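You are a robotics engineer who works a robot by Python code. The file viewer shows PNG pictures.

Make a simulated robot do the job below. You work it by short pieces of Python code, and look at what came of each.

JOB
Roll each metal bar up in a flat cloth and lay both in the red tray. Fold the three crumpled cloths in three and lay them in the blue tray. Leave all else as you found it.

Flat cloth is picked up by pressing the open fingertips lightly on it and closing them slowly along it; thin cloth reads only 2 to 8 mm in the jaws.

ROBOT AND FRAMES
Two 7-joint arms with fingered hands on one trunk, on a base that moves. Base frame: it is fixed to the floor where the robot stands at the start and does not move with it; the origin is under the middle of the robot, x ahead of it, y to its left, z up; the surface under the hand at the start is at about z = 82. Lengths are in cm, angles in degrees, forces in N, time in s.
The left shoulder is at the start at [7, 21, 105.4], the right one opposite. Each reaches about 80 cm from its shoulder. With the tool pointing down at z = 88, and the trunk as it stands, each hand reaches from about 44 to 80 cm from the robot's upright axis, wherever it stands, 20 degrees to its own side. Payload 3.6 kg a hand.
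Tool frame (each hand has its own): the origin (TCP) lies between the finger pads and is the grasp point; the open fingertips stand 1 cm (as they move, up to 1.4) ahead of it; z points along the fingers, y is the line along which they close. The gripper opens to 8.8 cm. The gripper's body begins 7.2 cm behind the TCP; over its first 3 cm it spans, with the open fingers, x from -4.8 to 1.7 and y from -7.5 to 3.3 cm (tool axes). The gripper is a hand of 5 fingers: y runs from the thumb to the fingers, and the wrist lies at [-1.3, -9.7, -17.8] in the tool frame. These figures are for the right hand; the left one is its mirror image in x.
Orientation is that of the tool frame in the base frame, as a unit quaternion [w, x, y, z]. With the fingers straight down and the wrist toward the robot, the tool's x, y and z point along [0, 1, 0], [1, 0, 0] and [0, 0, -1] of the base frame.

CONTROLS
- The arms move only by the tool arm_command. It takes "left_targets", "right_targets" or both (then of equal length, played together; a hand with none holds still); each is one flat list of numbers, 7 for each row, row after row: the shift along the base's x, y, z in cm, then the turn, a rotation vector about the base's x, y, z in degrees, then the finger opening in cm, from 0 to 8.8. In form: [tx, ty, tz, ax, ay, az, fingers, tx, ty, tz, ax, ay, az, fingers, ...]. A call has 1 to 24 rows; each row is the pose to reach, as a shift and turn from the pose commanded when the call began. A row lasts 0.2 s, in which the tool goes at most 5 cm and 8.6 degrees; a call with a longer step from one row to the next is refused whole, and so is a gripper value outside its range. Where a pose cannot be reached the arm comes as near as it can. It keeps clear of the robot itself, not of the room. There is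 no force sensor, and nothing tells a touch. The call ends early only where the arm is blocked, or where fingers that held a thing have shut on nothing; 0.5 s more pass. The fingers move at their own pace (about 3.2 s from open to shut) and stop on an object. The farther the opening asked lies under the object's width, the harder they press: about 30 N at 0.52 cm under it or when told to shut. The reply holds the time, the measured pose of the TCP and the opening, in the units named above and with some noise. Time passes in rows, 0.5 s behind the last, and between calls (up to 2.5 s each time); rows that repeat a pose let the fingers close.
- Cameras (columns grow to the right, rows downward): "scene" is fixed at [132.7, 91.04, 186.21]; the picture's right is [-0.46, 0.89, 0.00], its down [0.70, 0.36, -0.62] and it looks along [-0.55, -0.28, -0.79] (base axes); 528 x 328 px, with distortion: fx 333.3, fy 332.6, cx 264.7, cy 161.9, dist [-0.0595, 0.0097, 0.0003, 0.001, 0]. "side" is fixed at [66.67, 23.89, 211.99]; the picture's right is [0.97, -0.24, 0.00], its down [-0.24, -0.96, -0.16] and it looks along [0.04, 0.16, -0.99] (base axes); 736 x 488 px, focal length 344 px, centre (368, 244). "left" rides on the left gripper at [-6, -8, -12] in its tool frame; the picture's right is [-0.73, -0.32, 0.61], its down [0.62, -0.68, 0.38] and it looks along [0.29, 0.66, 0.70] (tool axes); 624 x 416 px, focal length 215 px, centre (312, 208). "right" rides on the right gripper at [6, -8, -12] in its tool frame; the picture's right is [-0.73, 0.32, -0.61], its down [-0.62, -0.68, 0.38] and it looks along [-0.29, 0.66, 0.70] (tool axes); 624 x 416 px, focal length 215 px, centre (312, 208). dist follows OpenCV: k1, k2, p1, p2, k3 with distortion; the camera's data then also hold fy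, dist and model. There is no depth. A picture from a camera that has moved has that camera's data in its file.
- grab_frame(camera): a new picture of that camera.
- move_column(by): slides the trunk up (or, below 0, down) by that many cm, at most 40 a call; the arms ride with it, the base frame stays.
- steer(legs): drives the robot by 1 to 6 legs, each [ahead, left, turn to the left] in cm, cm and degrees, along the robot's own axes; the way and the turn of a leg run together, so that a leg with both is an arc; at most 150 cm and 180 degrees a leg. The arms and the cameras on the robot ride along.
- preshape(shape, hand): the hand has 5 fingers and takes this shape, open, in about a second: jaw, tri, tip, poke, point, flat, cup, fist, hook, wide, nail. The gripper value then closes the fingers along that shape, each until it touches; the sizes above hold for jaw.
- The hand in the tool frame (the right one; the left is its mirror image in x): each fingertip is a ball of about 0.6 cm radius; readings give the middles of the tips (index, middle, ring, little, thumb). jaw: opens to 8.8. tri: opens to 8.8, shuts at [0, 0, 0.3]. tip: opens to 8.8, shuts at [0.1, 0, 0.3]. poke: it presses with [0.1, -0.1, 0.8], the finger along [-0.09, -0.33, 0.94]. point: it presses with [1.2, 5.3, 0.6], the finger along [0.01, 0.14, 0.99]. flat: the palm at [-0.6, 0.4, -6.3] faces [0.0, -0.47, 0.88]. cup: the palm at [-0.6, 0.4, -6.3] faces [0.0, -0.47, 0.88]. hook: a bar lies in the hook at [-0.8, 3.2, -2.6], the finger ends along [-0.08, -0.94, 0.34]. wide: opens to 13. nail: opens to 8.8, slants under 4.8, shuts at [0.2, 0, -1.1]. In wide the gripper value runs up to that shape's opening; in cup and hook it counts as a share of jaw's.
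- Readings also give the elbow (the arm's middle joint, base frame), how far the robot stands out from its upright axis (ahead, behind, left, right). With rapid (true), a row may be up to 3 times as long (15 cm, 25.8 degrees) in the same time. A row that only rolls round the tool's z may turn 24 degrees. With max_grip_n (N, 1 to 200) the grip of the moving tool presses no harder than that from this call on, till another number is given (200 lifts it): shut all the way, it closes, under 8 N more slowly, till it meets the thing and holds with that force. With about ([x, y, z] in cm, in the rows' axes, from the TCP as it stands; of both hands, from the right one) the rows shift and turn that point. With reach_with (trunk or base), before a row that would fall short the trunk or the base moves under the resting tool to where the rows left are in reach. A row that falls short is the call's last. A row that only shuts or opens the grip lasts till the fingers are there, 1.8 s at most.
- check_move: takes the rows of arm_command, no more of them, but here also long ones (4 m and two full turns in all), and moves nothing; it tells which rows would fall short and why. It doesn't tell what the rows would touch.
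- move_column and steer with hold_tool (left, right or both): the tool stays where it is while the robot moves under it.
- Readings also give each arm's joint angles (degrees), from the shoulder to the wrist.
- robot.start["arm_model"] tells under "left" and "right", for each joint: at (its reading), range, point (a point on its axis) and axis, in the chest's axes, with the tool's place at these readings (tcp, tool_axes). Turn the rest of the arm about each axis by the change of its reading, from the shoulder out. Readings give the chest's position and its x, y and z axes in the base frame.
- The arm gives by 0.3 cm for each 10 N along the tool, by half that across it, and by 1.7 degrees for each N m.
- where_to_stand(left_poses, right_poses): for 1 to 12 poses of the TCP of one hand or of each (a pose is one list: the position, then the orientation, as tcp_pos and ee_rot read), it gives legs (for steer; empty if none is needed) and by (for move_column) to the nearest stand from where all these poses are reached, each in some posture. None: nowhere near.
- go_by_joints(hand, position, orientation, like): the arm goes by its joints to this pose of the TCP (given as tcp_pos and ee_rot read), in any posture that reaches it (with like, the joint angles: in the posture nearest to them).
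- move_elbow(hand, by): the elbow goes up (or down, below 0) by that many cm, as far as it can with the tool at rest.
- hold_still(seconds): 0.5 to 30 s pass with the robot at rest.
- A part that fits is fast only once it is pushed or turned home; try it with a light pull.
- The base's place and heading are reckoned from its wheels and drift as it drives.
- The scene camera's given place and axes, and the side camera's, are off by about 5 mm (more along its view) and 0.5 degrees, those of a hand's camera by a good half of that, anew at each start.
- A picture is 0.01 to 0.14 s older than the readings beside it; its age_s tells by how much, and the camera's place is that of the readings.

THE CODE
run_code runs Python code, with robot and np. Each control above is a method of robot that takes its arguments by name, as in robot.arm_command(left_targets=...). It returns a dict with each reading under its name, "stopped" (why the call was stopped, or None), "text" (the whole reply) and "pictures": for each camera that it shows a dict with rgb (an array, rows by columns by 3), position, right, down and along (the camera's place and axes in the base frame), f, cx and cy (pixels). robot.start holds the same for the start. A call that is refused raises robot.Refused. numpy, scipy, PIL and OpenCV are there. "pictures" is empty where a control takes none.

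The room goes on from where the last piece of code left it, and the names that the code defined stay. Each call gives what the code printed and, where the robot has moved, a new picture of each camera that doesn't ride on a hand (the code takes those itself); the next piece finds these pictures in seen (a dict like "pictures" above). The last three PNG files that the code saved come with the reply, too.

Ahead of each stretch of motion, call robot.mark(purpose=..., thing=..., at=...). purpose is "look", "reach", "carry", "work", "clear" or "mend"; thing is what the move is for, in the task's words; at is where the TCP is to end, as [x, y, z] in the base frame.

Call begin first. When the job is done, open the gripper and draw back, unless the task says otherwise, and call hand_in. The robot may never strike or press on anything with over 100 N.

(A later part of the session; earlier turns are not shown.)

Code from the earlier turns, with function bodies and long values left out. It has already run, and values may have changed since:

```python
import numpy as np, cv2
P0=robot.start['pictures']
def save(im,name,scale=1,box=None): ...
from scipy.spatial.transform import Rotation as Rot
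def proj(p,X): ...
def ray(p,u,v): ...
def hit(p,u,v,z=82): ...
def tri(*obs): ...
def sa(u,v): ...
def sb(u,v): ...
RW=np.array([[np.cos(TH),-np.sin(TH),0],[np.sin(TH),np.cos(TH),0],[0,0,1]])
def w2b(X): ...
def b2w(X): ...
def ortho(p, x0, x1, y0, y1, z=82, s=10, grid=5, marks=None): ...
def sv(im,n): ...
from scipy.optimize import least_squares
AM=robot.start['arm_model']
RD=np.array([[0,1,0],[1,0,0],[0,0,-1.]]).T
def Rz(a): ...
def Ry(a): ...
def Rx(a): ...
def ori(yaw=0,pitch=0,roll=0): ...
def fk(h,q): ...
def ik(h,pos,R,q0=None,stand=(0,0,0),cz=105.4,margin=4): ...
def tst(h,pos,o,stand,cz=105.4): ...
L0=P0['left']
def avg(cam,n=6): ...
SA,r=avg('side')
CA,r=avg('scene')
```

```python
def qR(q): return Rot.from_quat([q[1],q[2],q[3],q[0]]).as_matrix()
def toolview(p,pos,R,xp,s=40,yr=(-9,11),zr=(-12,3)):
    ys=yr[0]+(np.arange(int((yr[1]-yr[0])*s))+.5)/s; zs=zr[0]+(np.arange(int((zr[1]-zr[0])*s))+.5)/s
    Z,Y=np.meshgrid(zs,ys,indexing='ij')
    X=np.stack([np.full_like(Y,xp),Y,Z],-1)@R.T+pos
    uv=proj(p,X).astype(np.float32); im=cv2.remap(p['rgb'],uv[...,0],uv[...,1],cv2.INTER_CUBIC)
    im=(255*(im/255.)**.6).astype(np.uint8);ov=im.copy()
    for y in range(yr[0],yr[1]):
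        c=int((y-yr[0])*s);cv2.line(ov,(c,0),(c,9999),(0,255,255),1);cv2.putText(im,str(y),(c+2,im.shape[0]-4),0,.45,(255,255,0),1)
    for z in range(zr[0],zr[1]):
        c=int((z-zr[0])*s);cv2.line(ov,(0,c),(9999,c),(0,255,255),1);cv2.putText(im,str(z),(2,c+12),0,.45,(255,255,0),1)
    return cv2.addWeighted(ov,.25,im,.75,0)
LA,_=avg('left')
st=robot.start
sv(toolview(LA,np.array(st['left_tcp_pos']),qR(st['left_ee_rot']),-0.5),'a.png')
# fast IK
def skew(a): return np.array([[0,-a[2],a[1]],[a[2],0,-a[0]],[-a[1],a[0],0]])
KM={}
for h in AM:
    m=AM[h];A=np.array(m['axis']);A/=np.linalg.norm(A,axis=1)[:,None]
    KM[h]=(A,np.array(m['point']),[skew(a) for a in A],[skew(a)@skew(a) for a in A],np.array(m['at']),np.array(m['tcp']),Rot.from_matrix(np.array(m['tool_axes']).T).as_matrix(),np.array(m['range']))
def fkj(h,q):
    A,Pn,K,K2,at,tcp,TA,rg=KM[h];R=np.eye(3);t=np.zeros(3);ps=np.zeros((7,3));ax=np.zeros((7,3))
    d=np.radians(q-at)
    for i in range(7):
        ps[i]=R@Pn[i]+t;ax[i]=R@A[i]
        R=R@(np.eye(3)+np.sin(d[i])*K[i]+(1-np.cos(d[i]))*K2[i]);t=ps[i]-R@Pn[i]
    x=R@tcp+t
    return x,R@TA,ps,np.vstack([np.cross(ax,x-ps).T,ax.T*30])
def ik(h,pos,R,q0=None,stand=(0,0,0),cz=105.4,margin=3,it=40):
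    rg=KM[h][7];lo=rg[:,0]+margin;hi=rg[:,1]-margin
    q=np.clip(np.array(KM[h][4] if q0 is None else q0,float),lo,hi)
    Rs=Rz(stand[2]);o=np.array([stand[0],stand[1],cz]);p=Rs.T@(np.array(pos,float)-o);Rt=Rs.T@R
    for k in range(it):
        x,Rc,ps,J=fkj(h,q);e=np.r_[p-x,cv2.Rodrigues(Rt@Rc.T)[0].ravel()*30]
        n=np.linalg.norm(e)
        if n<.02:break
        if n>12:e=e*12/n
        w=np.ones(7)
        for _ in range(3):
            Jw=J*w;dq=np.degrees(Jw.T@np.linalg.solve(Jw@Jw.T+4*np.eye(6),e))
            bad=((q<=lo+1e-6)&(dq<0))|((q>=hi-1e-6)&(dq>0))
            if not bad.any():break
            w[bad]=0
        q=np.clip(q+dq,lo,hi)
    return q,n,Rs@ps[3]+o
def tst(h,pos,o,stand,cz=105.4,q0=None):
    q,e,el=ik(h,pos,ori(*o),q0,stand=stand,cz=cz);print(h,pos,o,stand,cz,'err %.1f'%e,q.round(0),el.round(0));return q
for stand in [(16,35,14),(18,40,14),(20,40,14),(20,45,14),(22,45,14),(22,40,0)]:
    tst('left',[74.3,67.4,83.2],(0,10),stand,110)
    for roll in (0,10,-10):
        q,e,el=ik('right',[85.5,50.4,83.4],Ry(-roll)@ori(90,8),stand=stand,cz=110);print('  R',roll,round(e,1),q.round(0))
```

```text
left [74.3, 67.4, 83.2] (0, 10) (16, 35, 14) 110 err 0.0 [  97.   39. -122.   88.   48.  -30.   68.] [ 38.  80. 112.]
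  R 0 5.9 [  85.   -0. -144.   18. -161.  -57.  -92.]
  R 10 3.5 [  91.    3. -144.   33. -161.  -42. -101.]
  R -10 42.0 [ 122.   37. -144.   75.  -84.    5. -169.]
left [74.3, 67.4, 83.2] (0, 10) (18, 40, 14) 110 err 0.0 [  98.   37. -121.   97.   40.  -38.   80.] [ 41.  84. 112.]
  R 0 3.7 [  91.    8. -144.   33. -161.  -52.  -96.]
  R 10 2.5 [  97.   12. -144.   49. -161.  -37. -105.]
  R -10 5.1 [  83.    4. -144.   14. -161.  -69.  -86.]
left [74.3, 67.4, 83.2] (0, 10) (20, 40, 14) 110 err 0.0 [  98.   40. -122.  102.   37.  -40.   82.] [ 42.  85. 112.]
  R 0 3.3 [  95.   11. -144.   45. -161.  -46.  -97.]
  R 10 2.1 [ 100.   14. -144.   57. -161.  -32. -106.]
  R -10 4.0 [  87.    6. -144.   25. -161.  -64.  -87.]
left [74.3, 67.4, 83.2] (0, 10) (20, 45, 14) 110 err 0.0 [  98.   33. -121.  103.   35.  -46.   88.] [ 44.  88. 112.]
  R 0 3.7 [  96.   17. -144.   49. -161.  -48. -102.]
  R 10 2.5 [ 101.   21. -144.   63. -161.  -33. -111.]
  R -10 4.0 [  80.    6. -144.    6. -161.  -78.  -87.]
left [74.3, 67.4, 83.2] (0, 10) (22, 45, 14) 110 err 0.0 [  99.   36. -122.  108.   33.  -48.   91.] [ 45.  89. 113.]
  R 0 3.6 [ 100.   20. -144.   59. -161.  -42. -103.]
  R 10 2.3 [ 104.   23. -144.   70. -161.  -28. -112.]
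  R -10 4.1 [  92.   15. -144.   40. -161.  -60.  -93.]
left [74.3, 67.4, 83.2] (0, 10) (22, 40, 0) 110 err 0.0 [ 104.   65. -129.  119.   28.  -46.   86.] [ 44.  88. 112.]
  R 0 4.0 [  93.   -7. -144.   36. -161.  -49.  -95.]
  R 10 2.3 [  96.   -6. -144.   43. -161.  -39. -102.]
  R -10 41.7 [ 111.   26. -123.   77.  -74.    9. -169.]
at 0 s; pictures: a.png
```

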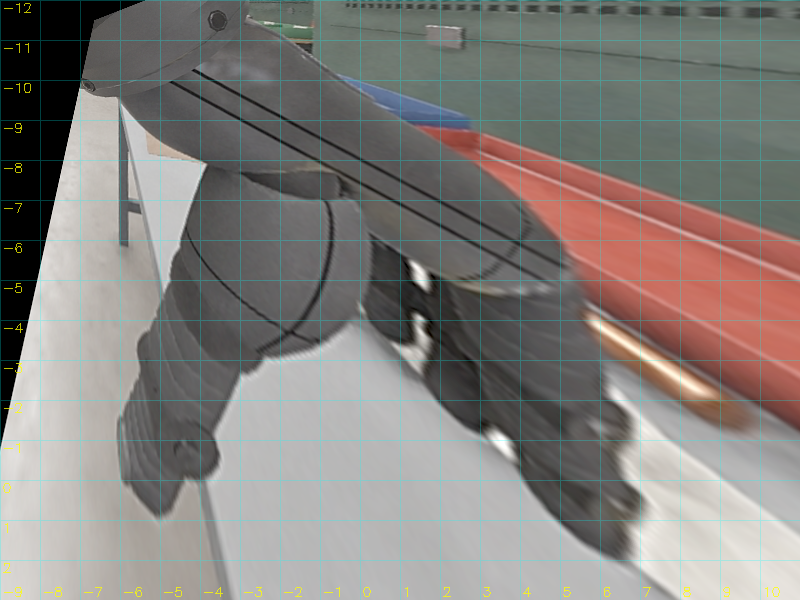

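```python
for stand in [(20,62,-14),(22,62,-14),(22,60,-20),(20,60,-25),(24,58,0)]:
    for roll in (0,8):
        q,e,el=ik('left',[85.5,50.5,83.4],Ry(-roll)@ori(-90,0),stand=stand,cz=110);print(stand,' L',roll,round(e,1),q.round(0),el.round(0))
def rmap(h,o,z,cz):
    print(h,o,z,cz,' cols x=36..84 step4')
    sg=1 if h=='left' else -1
    for y in (30,20,10,0,-10):
        s=''
        q=None
        for x in range(84,35,-4):
            q1,e,el=ik(h,[x,sg*y,z],ori(*o),q,cz=cz,margin=2)
            if e>.1: q1,e,el=ik(h,[x,sg*y,z],ori(*o),None,cz=cz,margin=2)
            if e<.1:q=q1
            s=('#' if e<.1 else '.')+s
        print('   y',sg*y,s)
for cz in (105,115,123):
    for h in('left','right'):
        rmap(h,(0,0),82.8,cz); rmap(h,(0,30),82.5,cz)
```

```text
(20, 62, -14)  L 0 0.0 [ 83.   7. -97.  27. 128. -62. -67.] [ 61.  74. 106.]
(20, 62, -14)  L 8 0.0 [  85.   15. -101.   47.  123.  -48.  -60.] [ 62.  79. 107.]
(22, 62, -14)  L 0 0.0 [  85.   14. -100.   44.  126.  -55.  -59.] [ 64.  78. 107.]
(22, 62, -14)  L 8 0.0 [  87.   19. -104.   57.  120.  -44.  -54.] [ 64.  81. 108.]
(22, 60, -20)  L 0 0.0 [  88.   30. -105.   60.  128.  -50.  -55.] [ 66.  80. 108.]
(22, 60, -20)  L 8 0.0 [  92.   33. -111.   70.  122.  -39.  -51.] [ 66.  81. 110.]
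(20, 60, -25)  L 0 0.0 [  88.   36. -106.   59.  129.  -50.  -58.] [ 66.  79. 108.]
(20, 60, -25)  L 8 0.0 [  91.   39. -111.   69.  123.  -40.  -54.] [ 65.  81. 110.]
(24, 58, 0)  L 0 0.0 [ 82.  -7. -95.  24. 125. -65. -70.] [ 61.  72. 106.]
(24, 58, 0)  L 8 0.0 [  84.    3. -100.   46.  121.  -51.  -62.] [ 61.  78. 107.]
left (0, 0) 82.8 105  cols x=36..84 step4
   y 30 .#########...
   y 20 ..#########..
   y 10 .#########...
   y 0 ##########...
   y -10 #########....
left (0, 30) 82.5 105  cols x=36..84 step4
   y 30 ..##########.
   y 20 ...#########.
   y 10 ....########.
   y 0 ..#########..
   y -10 ...#######...
right (0, 0) 82.8 105  cols x=36..84 step4
   y -30 .#########...
   y -20 ..#########..
   y -10 .#########...
   y 0 ##########...
   y 10 #########....
right (0, 30) 82.5 105  cols x=36..84 step4
   y -30 ..##########.
   y -20 ..........##.
   y -10 ........####.
   y 0 ..#########..
   y 10 ...#######...
left (0, 0) 82.8 115  cols x=36..84 step4
   y 30 ##########...
   y 20 .#########...
   y 10 ##########...
   y 0 #########....
   y -10 ########.....
left (0, 30) 82.5 115  cols x=36..84 step4
   y 30 ###########..
   y 20 ############.
   y 10 ###########..
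   y 0 ####.######..
   y -10 ....#####....
right (0, 0) 82.8 115  cols x=36..84 step4
   y -30 ##########...
   y -20 .#########...
   y -10 ##########...
   y 0 #########....
   y 10 ########.....
right (0, 30) 82.5 115  cols x=36..84 step4
   y -30 .........##..
   y -20 ...........#.
   y -10 .............
   y 0 .....######..
   y 10 ....#####....
left (0, 0) 82.8 123  cols x=36..84 step4
   y 30 #########....
   y 20 ##########...
   y 10 #########....
   y 0 #########....
   y -10 #######......
left (0, 30) 82.5 123  cols x=36..84 step4
   y 30 ##########...
   y 20 ###########..
   y 10 ##########...
   y 0 ##########...
   y -10 ##..####.....
right (0, 0) 82.8 123  cols x=36..84 step4
   y -30 #########....
   y -20 ...#######...
   y -10 #########....
   y 0 #########....
   y 10 #######......
right (0, 30) 82.5 123  cols x=36..84 step4
   y -30 .........#...
   y -20 .............
   y -10 .............
   y 0 .........#...
   y 10 ....####.....
at 0 s; pictures: none, as the robot has not moved
```

```python
from scipy.interpolate import PchipInterpolator
from scipy.spatial.transform import Slerp
COR={'R':np.eye(3),'t':np.zeros(3)}   # W_true = R@W_told+t
def t2w(X): return b2w(X)@COR['R'].T+COR['t']
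def w2t(X): return w2b((np.asarray(X,float)-COR['t'])@COR['R'])
def Rt2w(R): return COR['R']@RW.T@R
def Rw2t(R): return RW@COR['R'].T@R
def Rq(R): q=Rot.from_matrix(R).as_quat(); return [float(q[3]),float(q[0]),float(q[1]),float(q[2])]
LAST=dict(robot.start);CMD={};GR={'left':8.8,'right':8.8}
def sync(hs=('left','right')):
    for h in hs: CMD[h]=[np.array(LAST[h+'_tcp_pos']),qR(LAST[h+'_ee_rot'])]
sync()
def upd(r):
    for k,v in r.items():
        if k!='pictures': LAST[k]=v
    return r
def ypr(R):
    a=Rot.from_matrix(R@RD.T).as_euler('ZXY',degrees=True); return np.array([a[0],-a[2],a[1]])
def pose(h): return t2w(LAST[h+'_tcp_pos']),Rt2w(qR(LAST[h+'_ee_rot']))
def cpose(h): return t2w(CMD[h][0]),Rt2w(CMD[h][1])
def stand():
    x,y,a=LAST['robot x, y, heading'];p=t2w([x,y,0]);return (p[0],p[1],a+14.4+np.degrees(np.arctan2(COR['R'][1,0],COR['R'][0,0])))
def rep(hs=('left','right')):
    for h in hs:
        p,R=pose(h);print(h,p.round(2),ypr(R).round(1),'g',LAST[h+'_grip_width'],'dev',(p-cpose(h)[0]).round(2),'q',np.round(LAST[h+'_joint angles']).astype(int))
    print('t',LAST['time_s'],'stand',np.round(stand(),1),'cz',LAST['chest position'][2],'stopped',LAST['stopped'])
def mark(purpose,thing,at): robot.mark(purpose=purpose,thing=thing,at=[round(float(v),1) for v in w2t(at)])
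def legs_to(*goals):
    s=stand();L=[]
    for g in goals:
        th=g[2]-s[2];D=Rz(-s[2])@[g[0]-s[0],g[1]-s[1],0]
        v=Rz(-th/2)@D/np.sinc(np.radians(th)/2/np.pi);L.append([round(float(v[0]),1),round(float(v[1]),1),round(float(th),1)]);s=g
    return L
def ride(h,g):
    s=stand();p=pose(h)[0];return Rz(g[2]-s[2])@(p-[s[0],s[1],0])+[g[0],g[1],0]
def carry_cmd(fn):
    old={h:(np.array(LAST[h+'_tcp_pos']),qR(LAST[h+'_ee_rot'])) for h in CMD}
    r=upd(fn())
    for h in CMD:
        p,R=np.array(LAST[h+'_tcp_pos']),qR(LAST[h+'_ee_rot']);dR=R@old[h][1].T
        CMD[h]=[p+dR@(CMD[h][0]-old[h][0]),dR@CMD[h][1]]
    return r
def drive(*goals):
    L=legs_to(*goals);r=carry_cmd(lambda:robot.steer(legs=L));print(L);rep();return r
def column(by): return carry_cmd(lambda:robot.move_column(by=by))
def path(h,wps):
    # wp=(pos,ori,grip,n); None keeps the former
    p,R=cpose(h);g=GR[h];T=[0];Ps=[p];Rs=[R];Gs=[g]
    for w in wps:
        p=p if w[0] is None else np.array(w[0],float)
        R=R if w[1] is None else (ori(*w[1]) if np.ndim(w[1])==1 else w[1])
        g=g if w[2] is None else w[2]
        T.append(T[-1]+w[3]);Ps.append(p);Rs.append(R);Gs.append(g)
    t=np.arange(1,T[-1]+1)
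    return list(zip(PchipInterpolator(T,np.array(Ps))(t),Slerp(T,Rot.from_matrix(Rs))(t).as_matrix(),np.interp(t,T,Gs)))
def rows_of(h,pts):
    out=[]
    for p,R,g in pts:
        out+=list(w2t(p)-CMD[h][0])+list(Rot.from_matrix(Rw2t(R)@CMD[h][1].T).as_rotvec(degrees=True))+[g]
    return [round(float(v),3) for v in out]
def steps(h,pts):
    p,R=cpose(h);a=b=0
    for p1,R1,g in pts:
        a=max(a,np.linalg.norm(p1-p));b=max(b,np.degrees(Rot.from_matrix(R1@R.T).magnitude()));p,R=p1,R1
    return a,b
def go(left=None,right=None,check=False,quiet=False,**kw):
    PT={h:path(h,w) for h,w in(('left',left),('right',right)) if w}
    n=max(len(v) for v in PT.values())
    for h in PT:
        PT[h]+= [PT[h][-1]]*(n-len(PT[h]));a,b=steps(h,PT[h])
        if check: print(h,'rows',n,'max step %.1f cm %.1f deg'%(a,b))
        if not kw.get('rapid'): assert a<=5 and b<=8.6,(h,a,b)
    if check:
        idx=np.unique(np.linspace(0,n-1,min(n,24)).round().astype(int))
        r=robot.check_move(**{h+'_targets':rows_of(h,[PT[h][i] for i in idx]) for h in PT});print(r['text']);return r
    for i in range(0,n,24):
        r=upd(robot.arm_command(**{h+'_targets':rows_of(h,PT[h][i:i+24]) for h in PT},**kw))
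        for h in PT:
            p,R,g=PT[h][i:i+24][-1];CMD[h]=[w2t(p),Rw2t(R)];GR[h]=float(g)
        if r['stopped'] or any(np.linalg.norm(pose(h)[0]-cpose(h)[0])>1.5 for h in PT):
            print('!!',r['text']);rep();sync(list(PT));raise RuntimeError('stopped')
    if not quiet: rep()
    return r
def cam(c,n=3):
    p,_=avg(c,n)
    if c in('left','right'):
        p['position']=w2b(t2w(p['position']))
        for k in('right','down','along'): p[k]=RW@COR['R']@RW.T@p[k]
    return p
gA=(21,62,-16)
mark('reach','steel bar',ride('left',gA)+[0,0,6])
r=column(6);print(r['text'])
r=drive(gA)
```

```text
time_s: 1.2
left_tcp_pos: [49.91, 30.24, 104.03]
left_ee_rot: [0.0, 0.707, 0.708, -0.001]
left_grip_width: 8.77
left_shape: jaw
left_fingertips: [[-0.47, 4.96, 0.15], [0.9, 5.03, 0.34], [2.28, 5.02, 0.0], [3.55, 4.87, -1.61], [0.02, -5.0, 0.04]]
left_joint angles: [132.0, 71.4, -118.3, 117.2, 80.3, -68.4, 47.4]
left_elbow: [17.0, 49.3, 118.6]
right_tcp_pos: [55.23, -13.2, 106.35]
right_ee_rot: [0.0, 0.706, 0.708, -0.001]
right_grip_width: 8.77
right_shape: jaw
right_fingertips: [[0.55, 4.91, 0.23], [-0.88, 5.02, 0.35], [-2.33, 4.97, 0.06], [-3.66, 4.82, -1.57], [0.03, -5.0, 0.06]]
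right_joint angles: [126.2, 39.1, -112.8, 105.4, -97.2, 67.8, -112.2]
right_elbow: [28.2, -38.3, 125.6]
trunk travel left (down, up): [-65.0, 29.0]
robot x, y, heading: [0.03, -0.16, 0.2]
stands out: [62.0, 27.0, 56.0, 45.0]
chest position: [0.27, 0.07, 111.43]
chest axes: [[1.0, 0.0, -0.0024], [0.0, 1.0, -0.0006], [0.0024, 0.0006, 1.0]]
[[20.4, 63.1, -30.6]]
left [ 78.34  76.22 104.18] [-16.3  -0.1  -0.1] g 8.77 dev [0. 0. 0.] q [ 132   71 -118  117   80  -68   47]
right [ 71.23  33.   106.47] [-16.3  -0.1   0.1] g 8.77 dev [0. 0. 0.] q [ 126   39 -113  105  -97   68 -112]
t 4.9 stand [ 22.3  61.3 -16.2] cz 111.41 stopped None
at 5 s; pictures: scene, side
```

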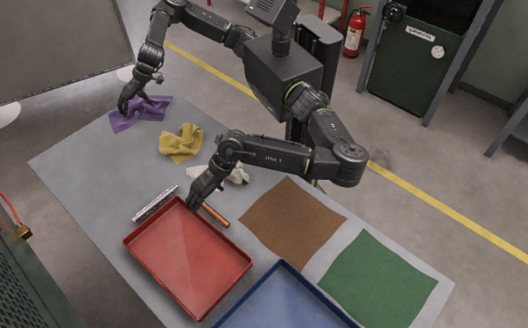

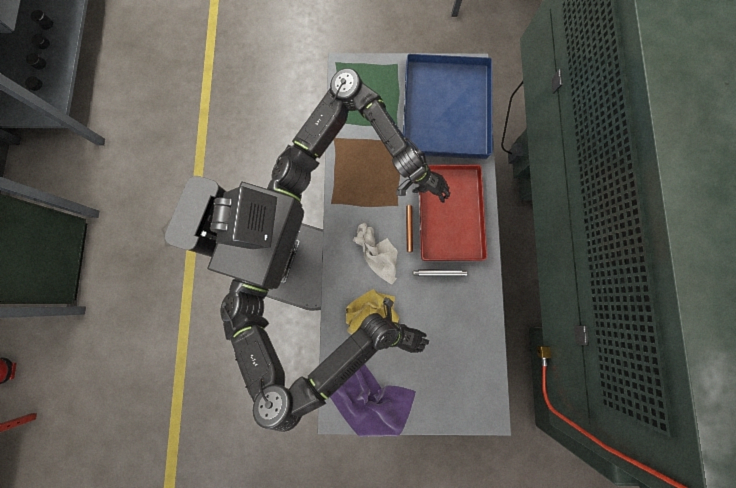

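```python
Lc=cam('left');Rc=cam('right')
sv(np.hstack([ortho(Lc,45,112,20,80,s=12),ortho(Rc,45,112,20,80,s=12)]),'a.png')
sv(np.hstack([ortho(SA,45,112,20,80,s=12),ortho(CA,45,112,20,80,s=12)]),'b.png')
sv(np.hstack([Lc['rgb'],Rc['rgb']]),'c.png')
```

```text
at 5 s; pictures: a.png, b.png, c.png
```

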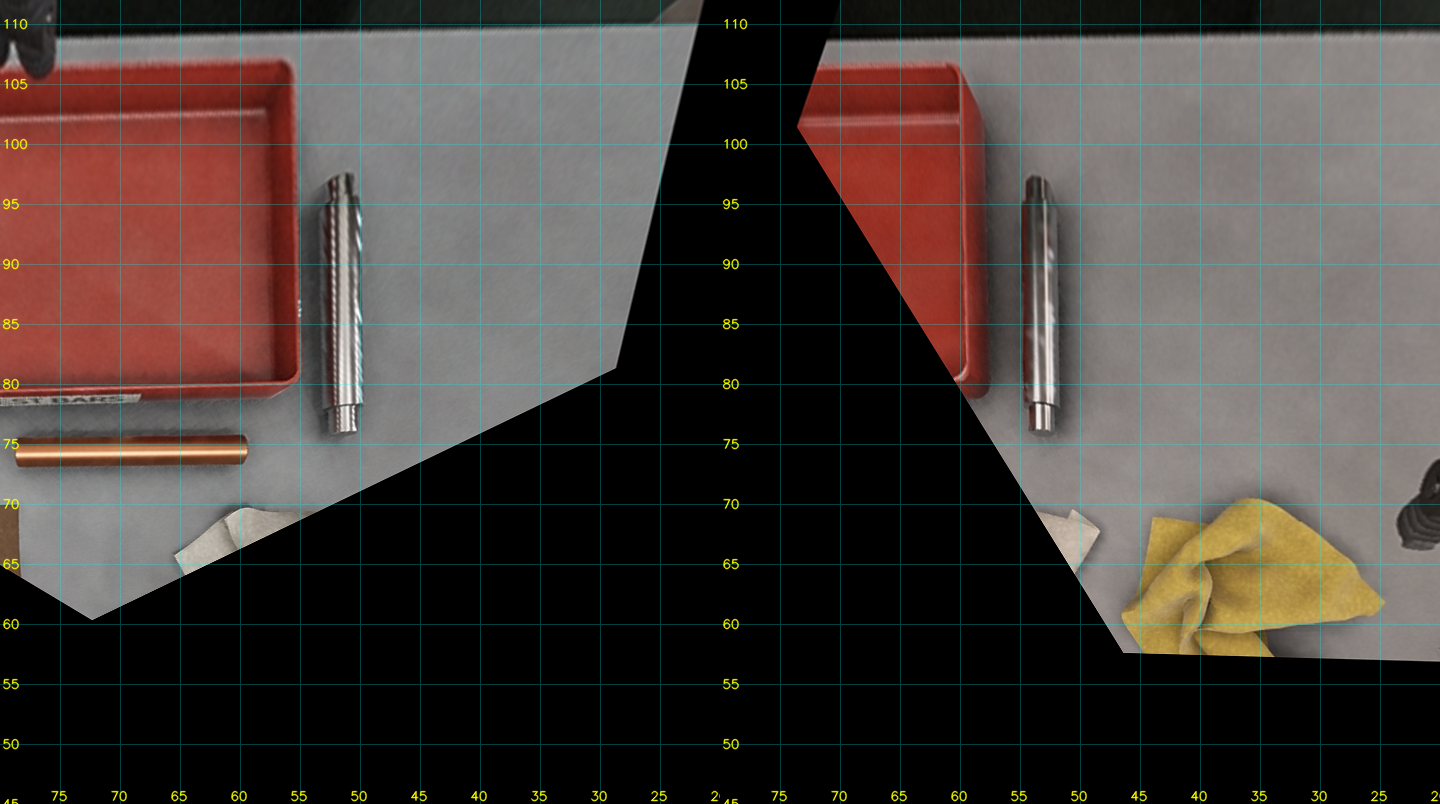

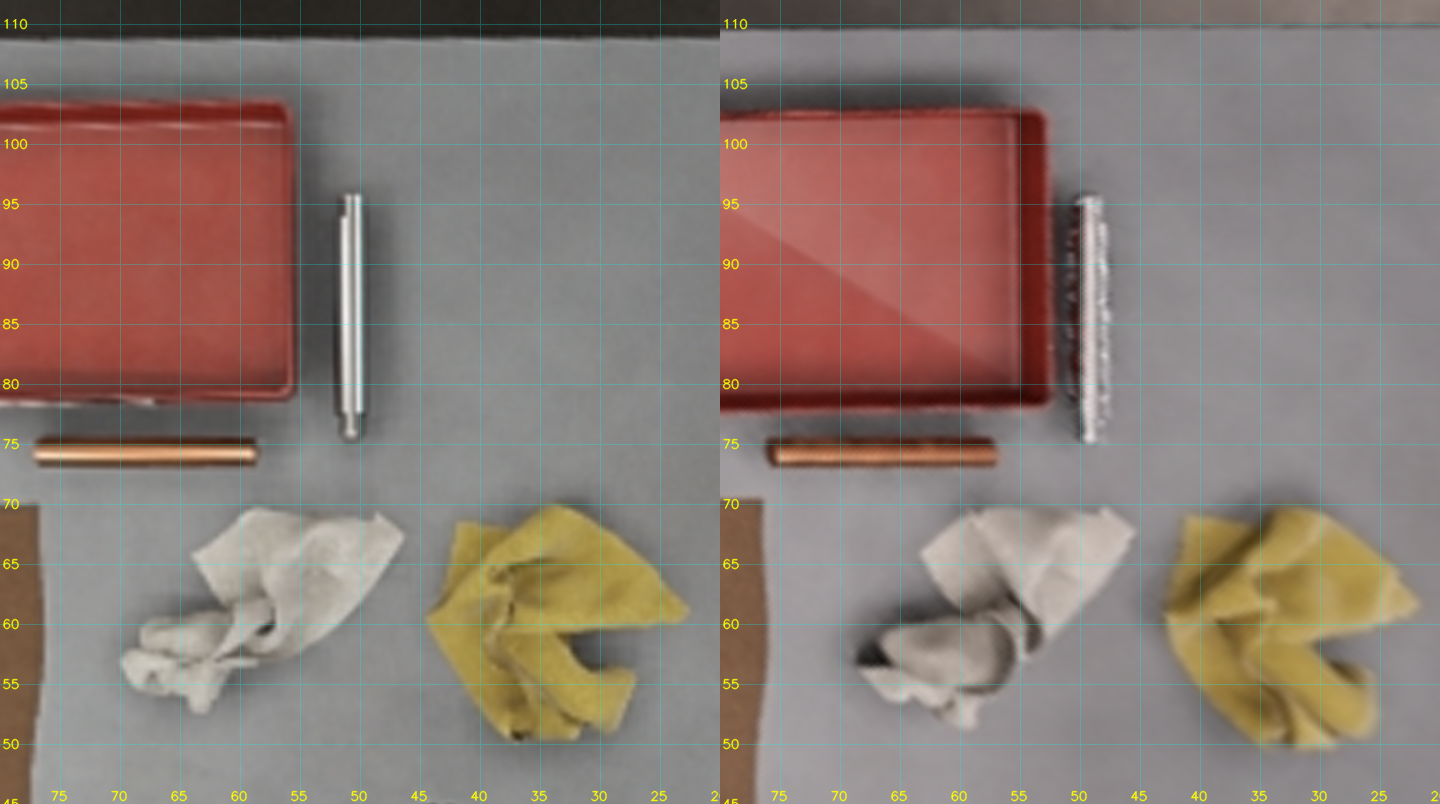

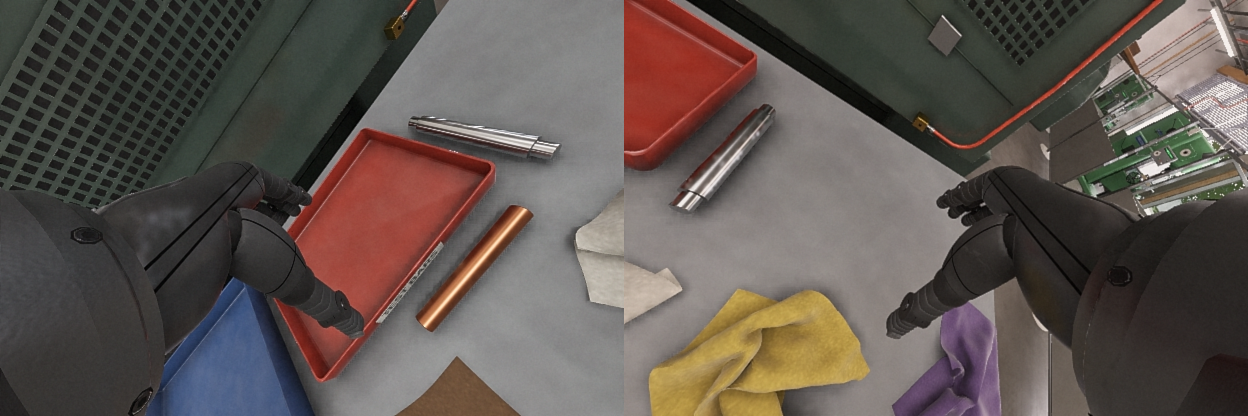

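```python
def correct(c,shift,ang):
    # what was seen at c (present W) truly lies at c+shift, and turned by ang
    R=Rz(ang);c=np.array([c[0],c[1],0.]);t=c+[shift[0],shift[1],0]-R@c
    COR['R']=R@COR['R'];COR['t']=R@COR['t']+t
correct((70,60),(-0.1,-1.9),-0.8)
wp=[((84,56,95),(-72,0),5.2,8),((85.3,50.5,88.5),(-90,0),4.6,5)]
go(left=wp,check=True)
mark('reach','steel bar',(85.3,50.5,83.4))
go(left=wp)
Lc=cam('left');Rc=cam('right')
sv(np.hstack([ortho(Lc,70,102,40,62,z=83.4,s=25,grid=2,marks=[pose('left')[0]]),ortho(Rc,70,102,40,62,z=83.4,s=25,grid=2)]),'a.png')
sv(np.hstack([Lc['rgb'],Rc['rgb']]),'c.png');print(LAST['left_fingertips'])
```

```text
left rows 13 max step 3.2 cm 6.9 deg
every row is in reach
left fingertips at the last pose, as now bent (base frame): [[94.2, 25.1, 88.3], [95.6, 24.7, 88.2], [96.9, 24.4, 88.5], [98.2, 24.3, 90.1], [97.0, 34.6, 88.4]]
left [85.25 50.56 88.53] [-90.   -0.2  -0. ] g 4.58 dev [-0.05  0.06  0.03] q [ 89  27 -99  61 122 -55 -50]
right [ 70.81  31.1  106.44] [-17.1  -0.1  -0.1] g 8.77 dev [ 0.06  0.01 -0.03] q [ 126   39 -113  106  -97   68 -112]
t 8.7 stand [ 22.2  60.1 -17. ] cz 111.32 stopped None
[[-0.52, 2.84, 0.3], [0.85, 2.9, 0.33], [2.32, 2.91, 0.04], [3.57, 3.02, -0.99], [0.0, -2.88, 0.31]]
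at 9 s; pictures: scene, side, a.png, c.png
```

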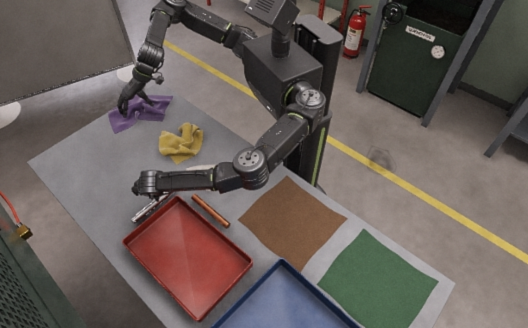

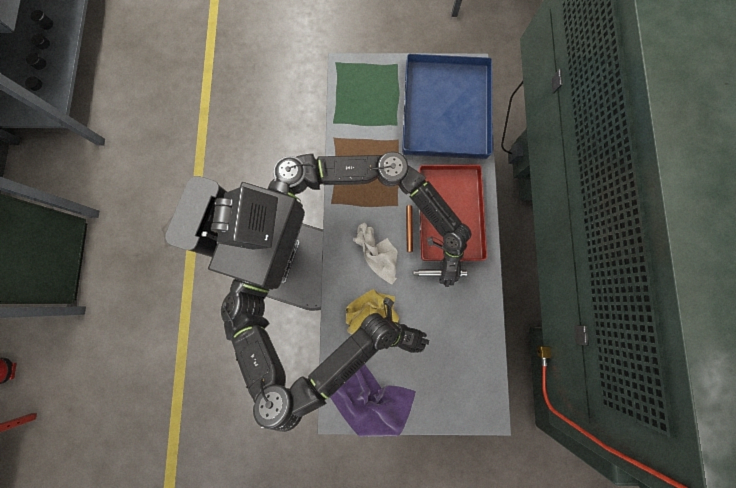

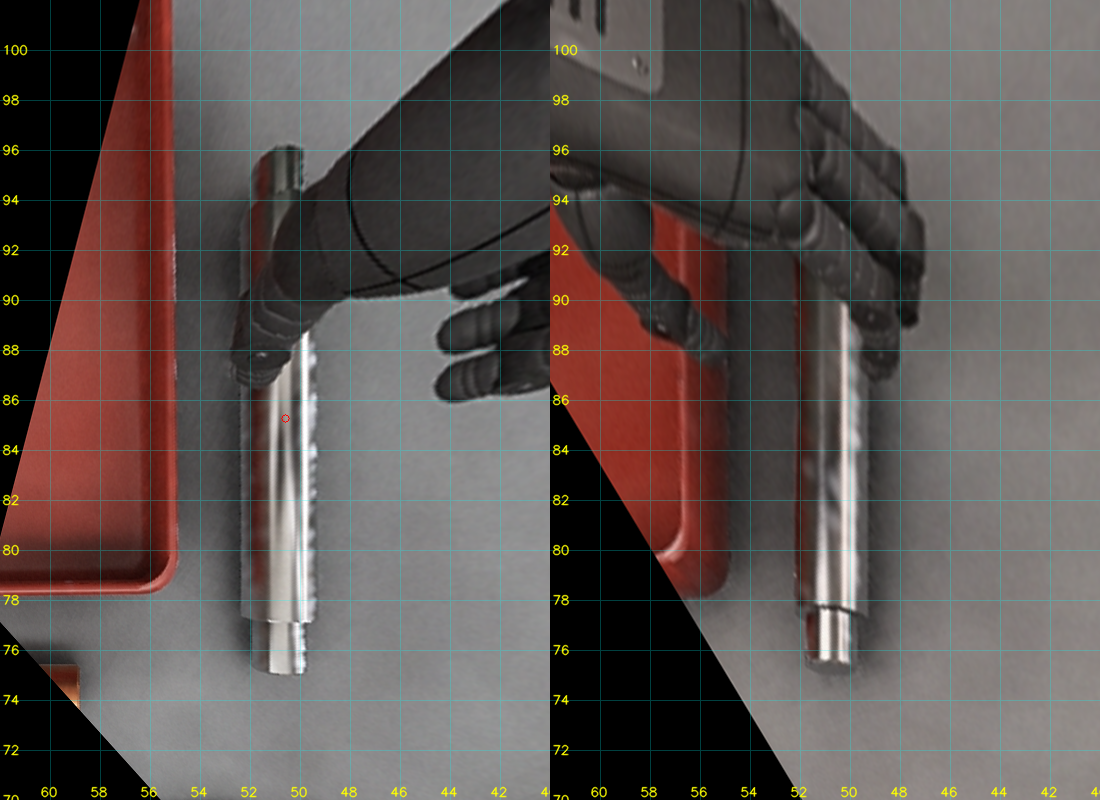

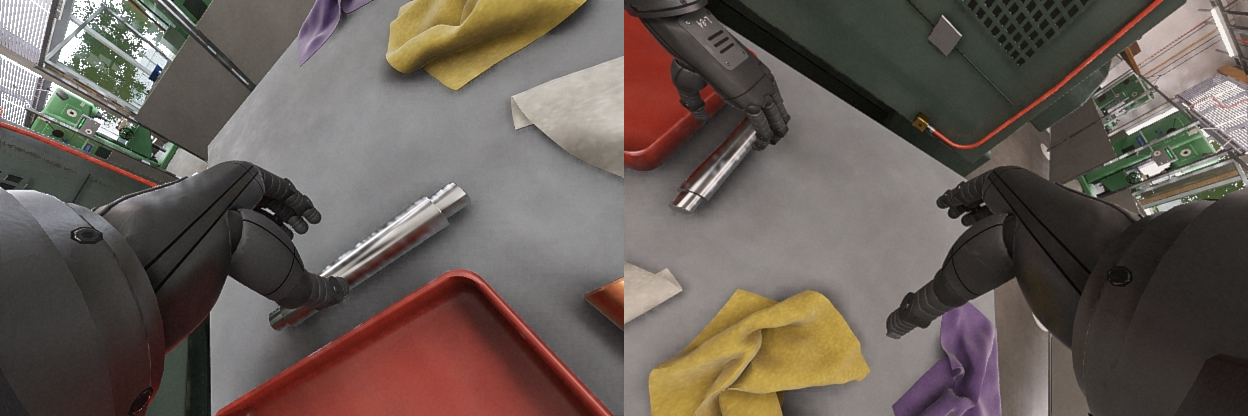

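```python
go(left=[((85.4,50.65,83.45),None,4.2,4)])
go(left=[(None,None,0,1),(None,None,0,1)]);print(LAST['left_fingertips'])
mark('carry','steel bar',(74,92,99))
go(left=[((85.4,50.65,90),None,0,5)]);print(LAST['left_fingertips'])
Lc=cam('left');Rc=cam('right')
sv(np.hstack([Lc['rgb'],Rc['rgb']]),'c.png')
```

```text
left [85.36 50.76 83.48] [-90.   -0.2  -0.1] g 4.14 dev [-0.04  0.11  0.03] q [ 83  26 -97  57 120 -52 -54]
right [ 70.81  31.11 106.45] [-17.1  -0.1  -0.1] g 8.77 dev [ 0.06  0.02 -0.02] q [ 127   39 -113  106  -97   68 -112]
t 10.0 stand [ 22.2  60.1 -17. ] cz 111.32 stopped None
left [85.42 50.71 83.46] [-90.   -0.2  -0. ] g 1.77 dev [0.02 0.06 0.01] q [ 83  26 -97  57 120 -52 -54]
right [ 70.85  31.1  106.42] [-17.1  -0.1  -0.1] g 8.77 dev [ 0.1   0.01 -0.05] q [ 127   39 -113  106  -97   68 -112]
t 11.8 stand [ 22.2  60.1 -17. ] cz 111.32 stopped None
[[-0.83, 1.58, 0.38], [0.9, 1.63, 0.32], [2.31, 1.73, 0.09], [3.61, 1.29, -1.01], [-0.14, -1.8, 0.11]]
left [85.36 50.7  89.98] [-90.   -0.2  -0.1] g 1.69 dev [-0.04  0.05 -0.02] q [ 90  28 -97  61 121 -57 -49]
right [ 70.88  31.11 106.42] [-17.1  -0.1  -0.1] g 8.77 dev [ 0.13  0.02 -0.05] q [ 126   39 -113  106  -97   68 -112]
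t 13.9 stand [ 22.2  60.1 -17. ] cz 111.46 stopped None
[[-0.45, 1.59, 0.3], [0.9, 1.63, 0.32], [2.22, 1.45, 0.02], [3.61, 1.07, -1.01], [-0.16, -1.74, 0.22]]
at 14 s; pictures: scene, side, c.png
```

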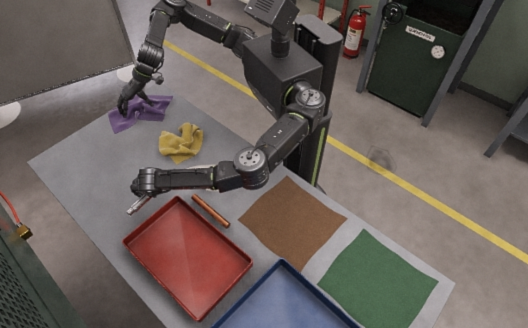

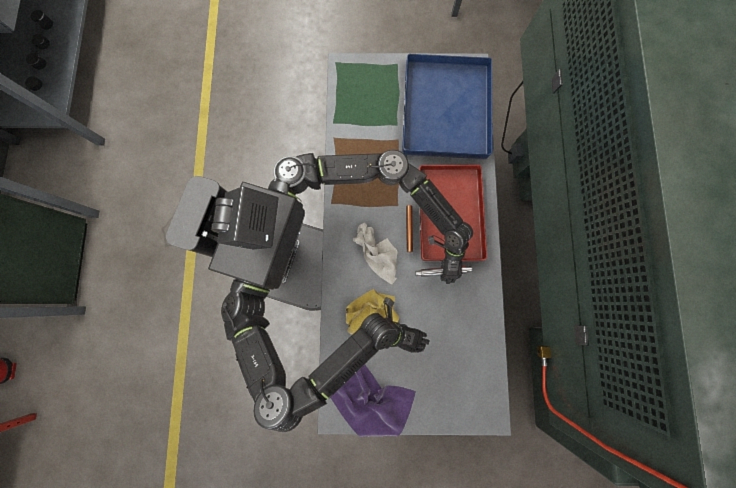

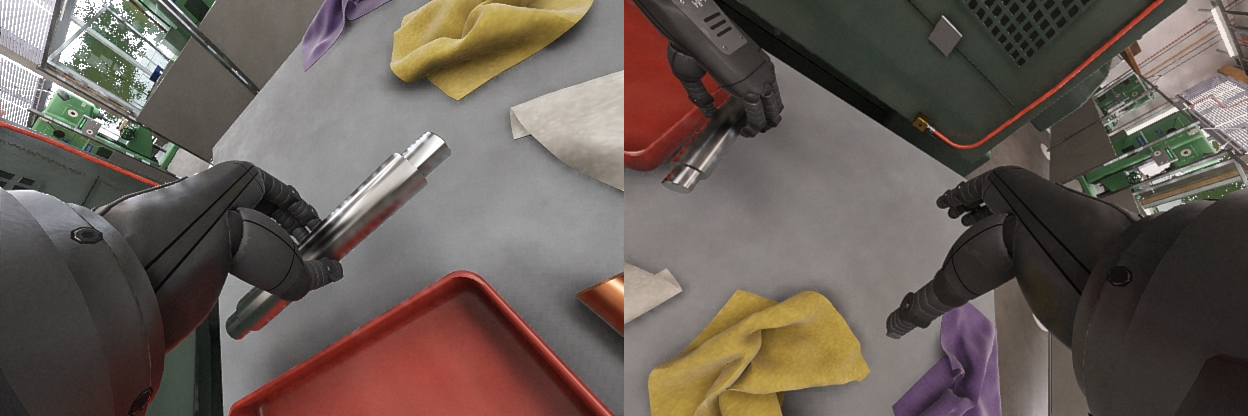

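```python
Sc=cam('side');Cc=cam('scene')
save(Sc['rgb'],'a.png',10,(400,245,490,300));save(Cc['rgb'],'b.png',10,(110,160,190,225));save(Lc['rgb'],'c.png',3,(200,100,480,360))
```

```text
at 14 s; pictures: a.png, b.png, c.png
```

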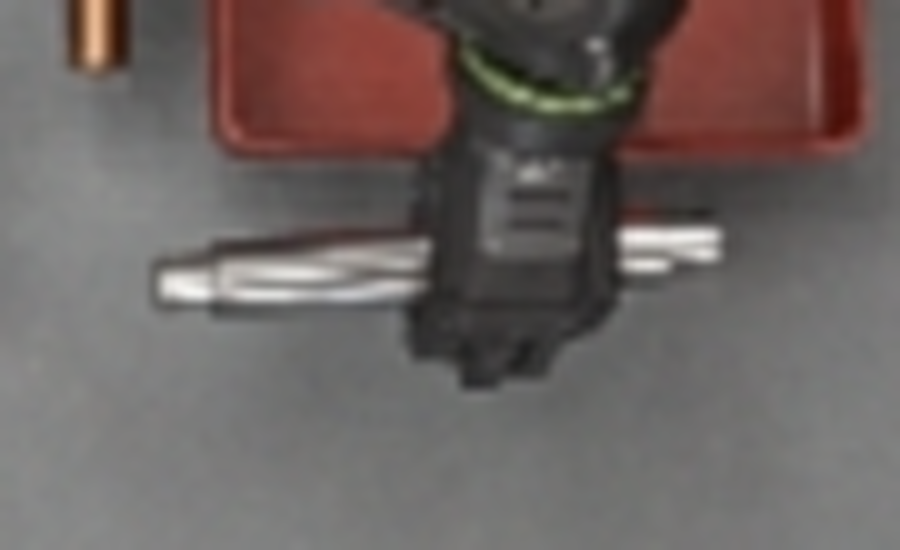

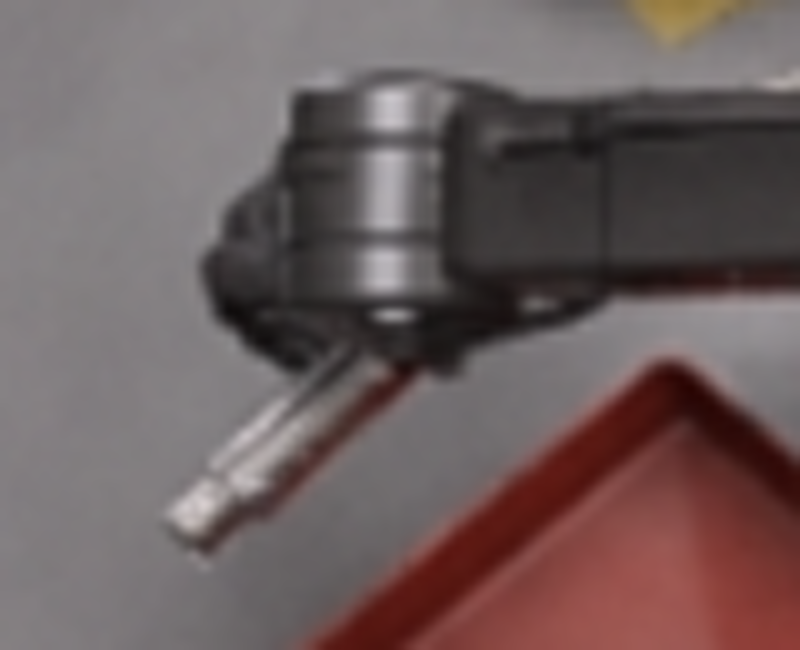

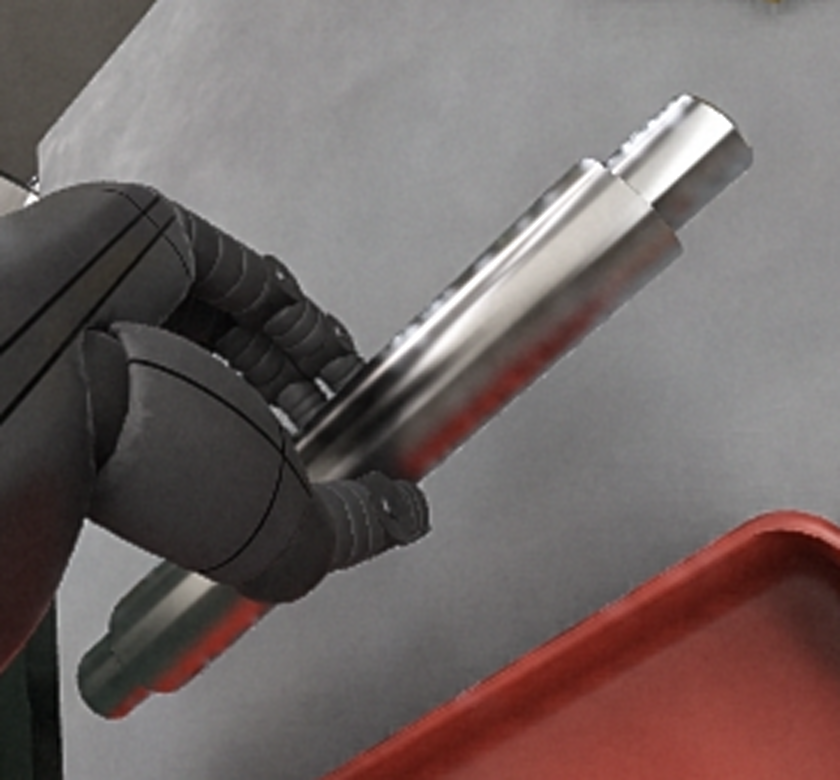

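```python
def px(u,v,s,box): return (box[0]+(u+.5)/s-.5,box[1]+(v+.5)/s-.5)
A,e=tri((Lc,*px(718,126,3,(200,100))),(Rc,678-624,186),(Sc,*px(152,283,10,(400,245))));print(b2w(A),e)
B,e=tri((Lc,*px(102,686,3,(200,100))),(Cc,*px(186,532,10,(110,160))),(Sc,*px(722,238,10,(400,245))));print(b2w(B),e)
p,R=pose('left');print((b2w(A)-p)@R,(b2w(B)-p)@R,np.linalg.norm(A-B))
```

```text
[75.25716829 49.8749279  89.97197693] [0.13, 0.22, 0.11]
[95.53164782 51.53074633 89.84059595] [0.22, 0.3, 0.1]
[-10.10447352   0.81834416   0.02980331] [10.17161049 -0.82063345  0.11746881] 20.342406837795643
at 14 s; pictures: none, as the robot has not moved
```

```python
def rel2w(x,y,z): s=stand();return Rz(s[2])@[x,y,0]+[s[0],s[1],z]
mark('carry','steel bar',(52,125,83.6))
wp=[((83,56,94),(-68,0),0,4),(rel2w(49,25,95),(stand()[2]-4.6,0),0,8)]
go(left=wp,quiet=True)
drive((4,100,0))
Lc=cam('left');Rc=cam('right')
sv(np.vstack([ortho(Lc,38,85,55,145,s=12),ortho(Rc,38,85,55,145,s=12)]),'a.png')
sv(np.hstack([Lc['rgb'],Rc['rgb']]),'c.png')
```

```text
[[-24.0, 36.9, 17.0]]
left [ 52.09 126.48  95.02] [-4.6  0.1 -0.3] g 1.5 dev [-0.07  0.08  0.04] q [ 122   68 -123  125   66  -58   60]
right [ 58.47  88.04 106.43] [ 0.3 -0.1 -0.1] g 8.77 dev [ 0.12  0.15 -0.05] q [ 126   39 -113  105  -97   68 -112]
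t 20.5 stand [ 2.600e+00  1.012e+02 -1.000e-01] cz 111.34 stopped None
at 20 s; pictures: scene, side, a.png, c.png
```

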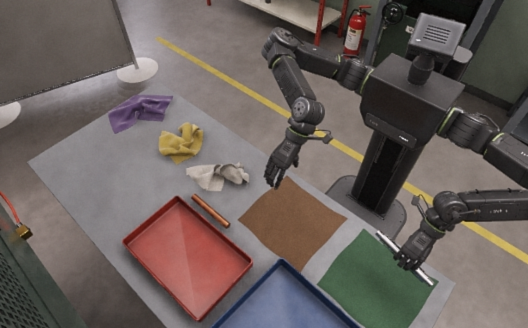

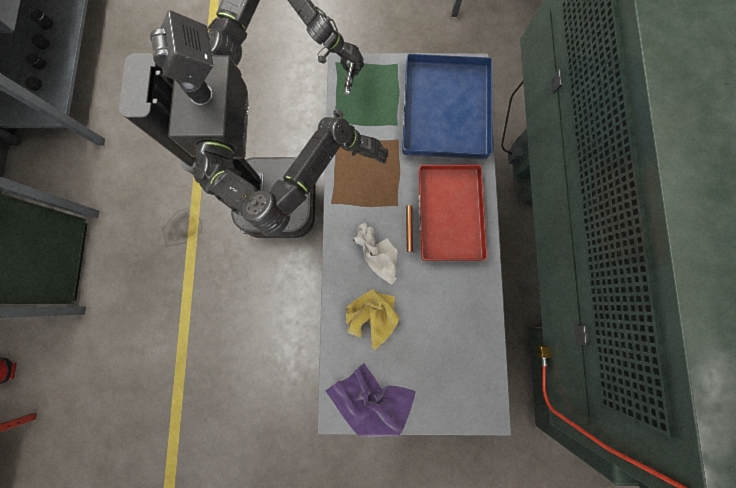

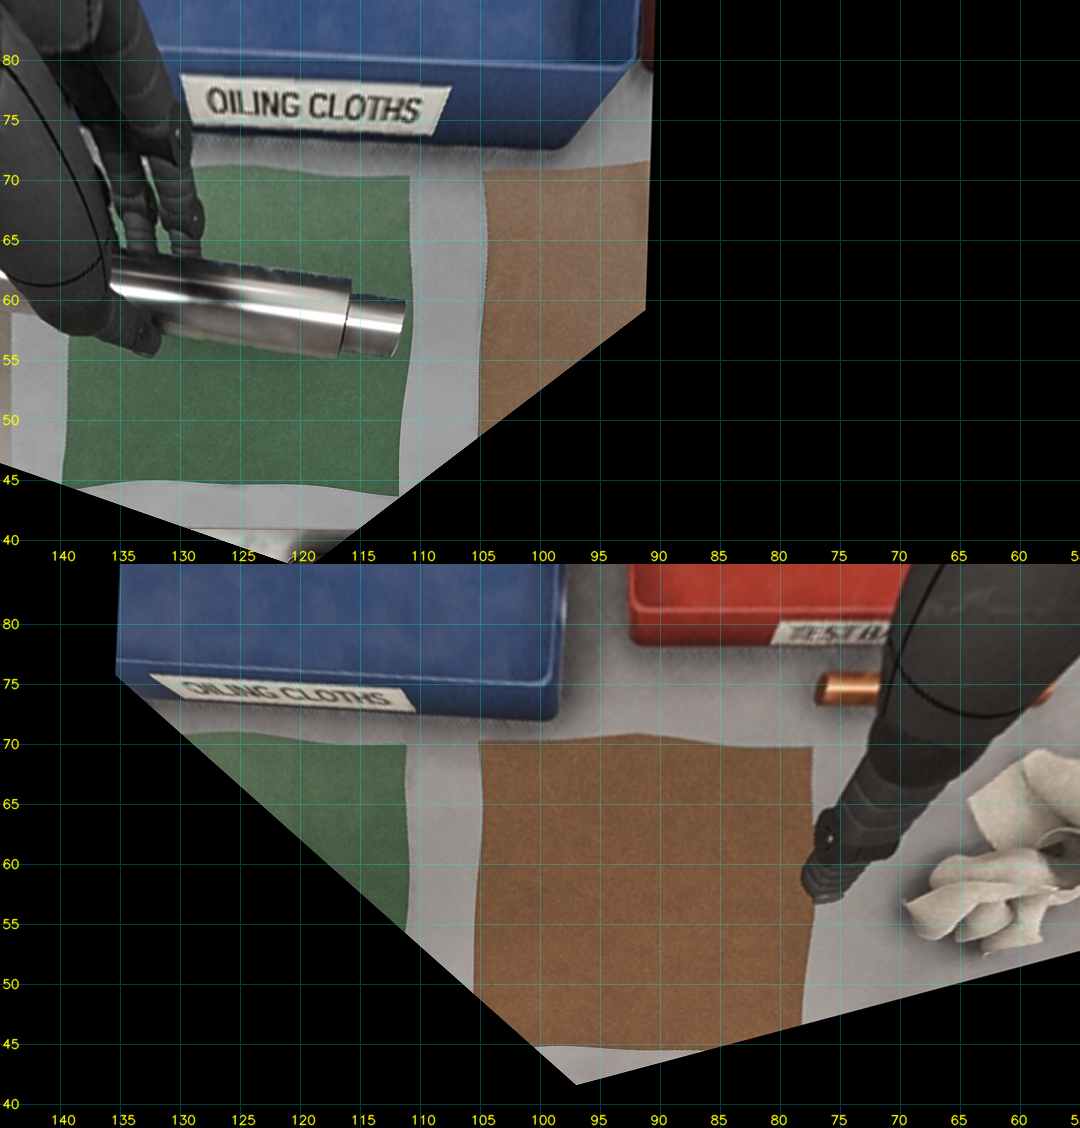

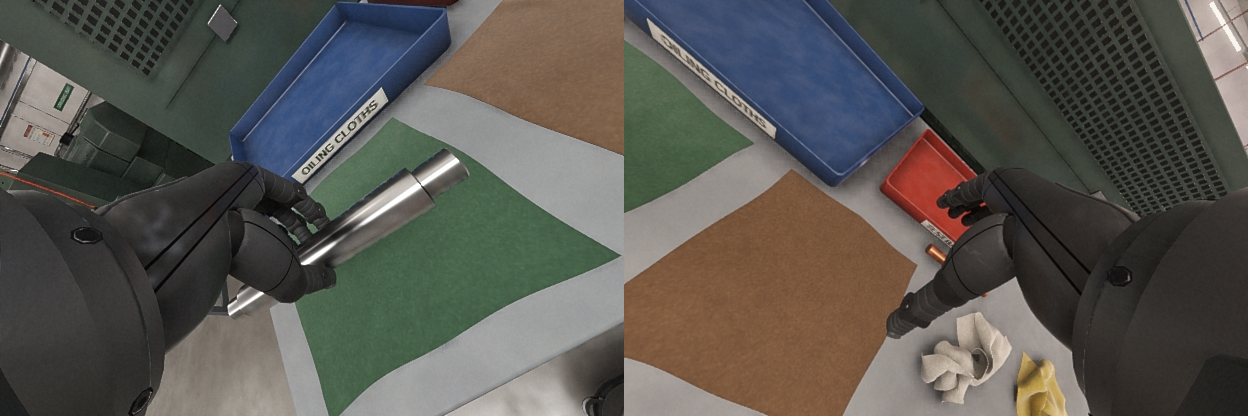

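```python
correct((60,105),(0.1,-0.45),0)
Lc=cam('left');Sc=cam('side');Cc=cam('scene')
save(Sc['rgb'],'a.png',10,(320,45,390,105));save(Cc['rgb'],'b.png',10,(365,220,450,295));save(Lc['rgb'],'c.png',3,(200,100,480,360))
print(LAST['left_fingertips'])
```

```text
[[-0.91, 1.46, 0.31], [0.87, 1.63, 0.35], [2.25, 1.82, 0.0], [3.62, 1.28, -1.0], [0.49, -1.9, 0.23]]
at 20 s; pictures: a.png, b.png, c.png
```

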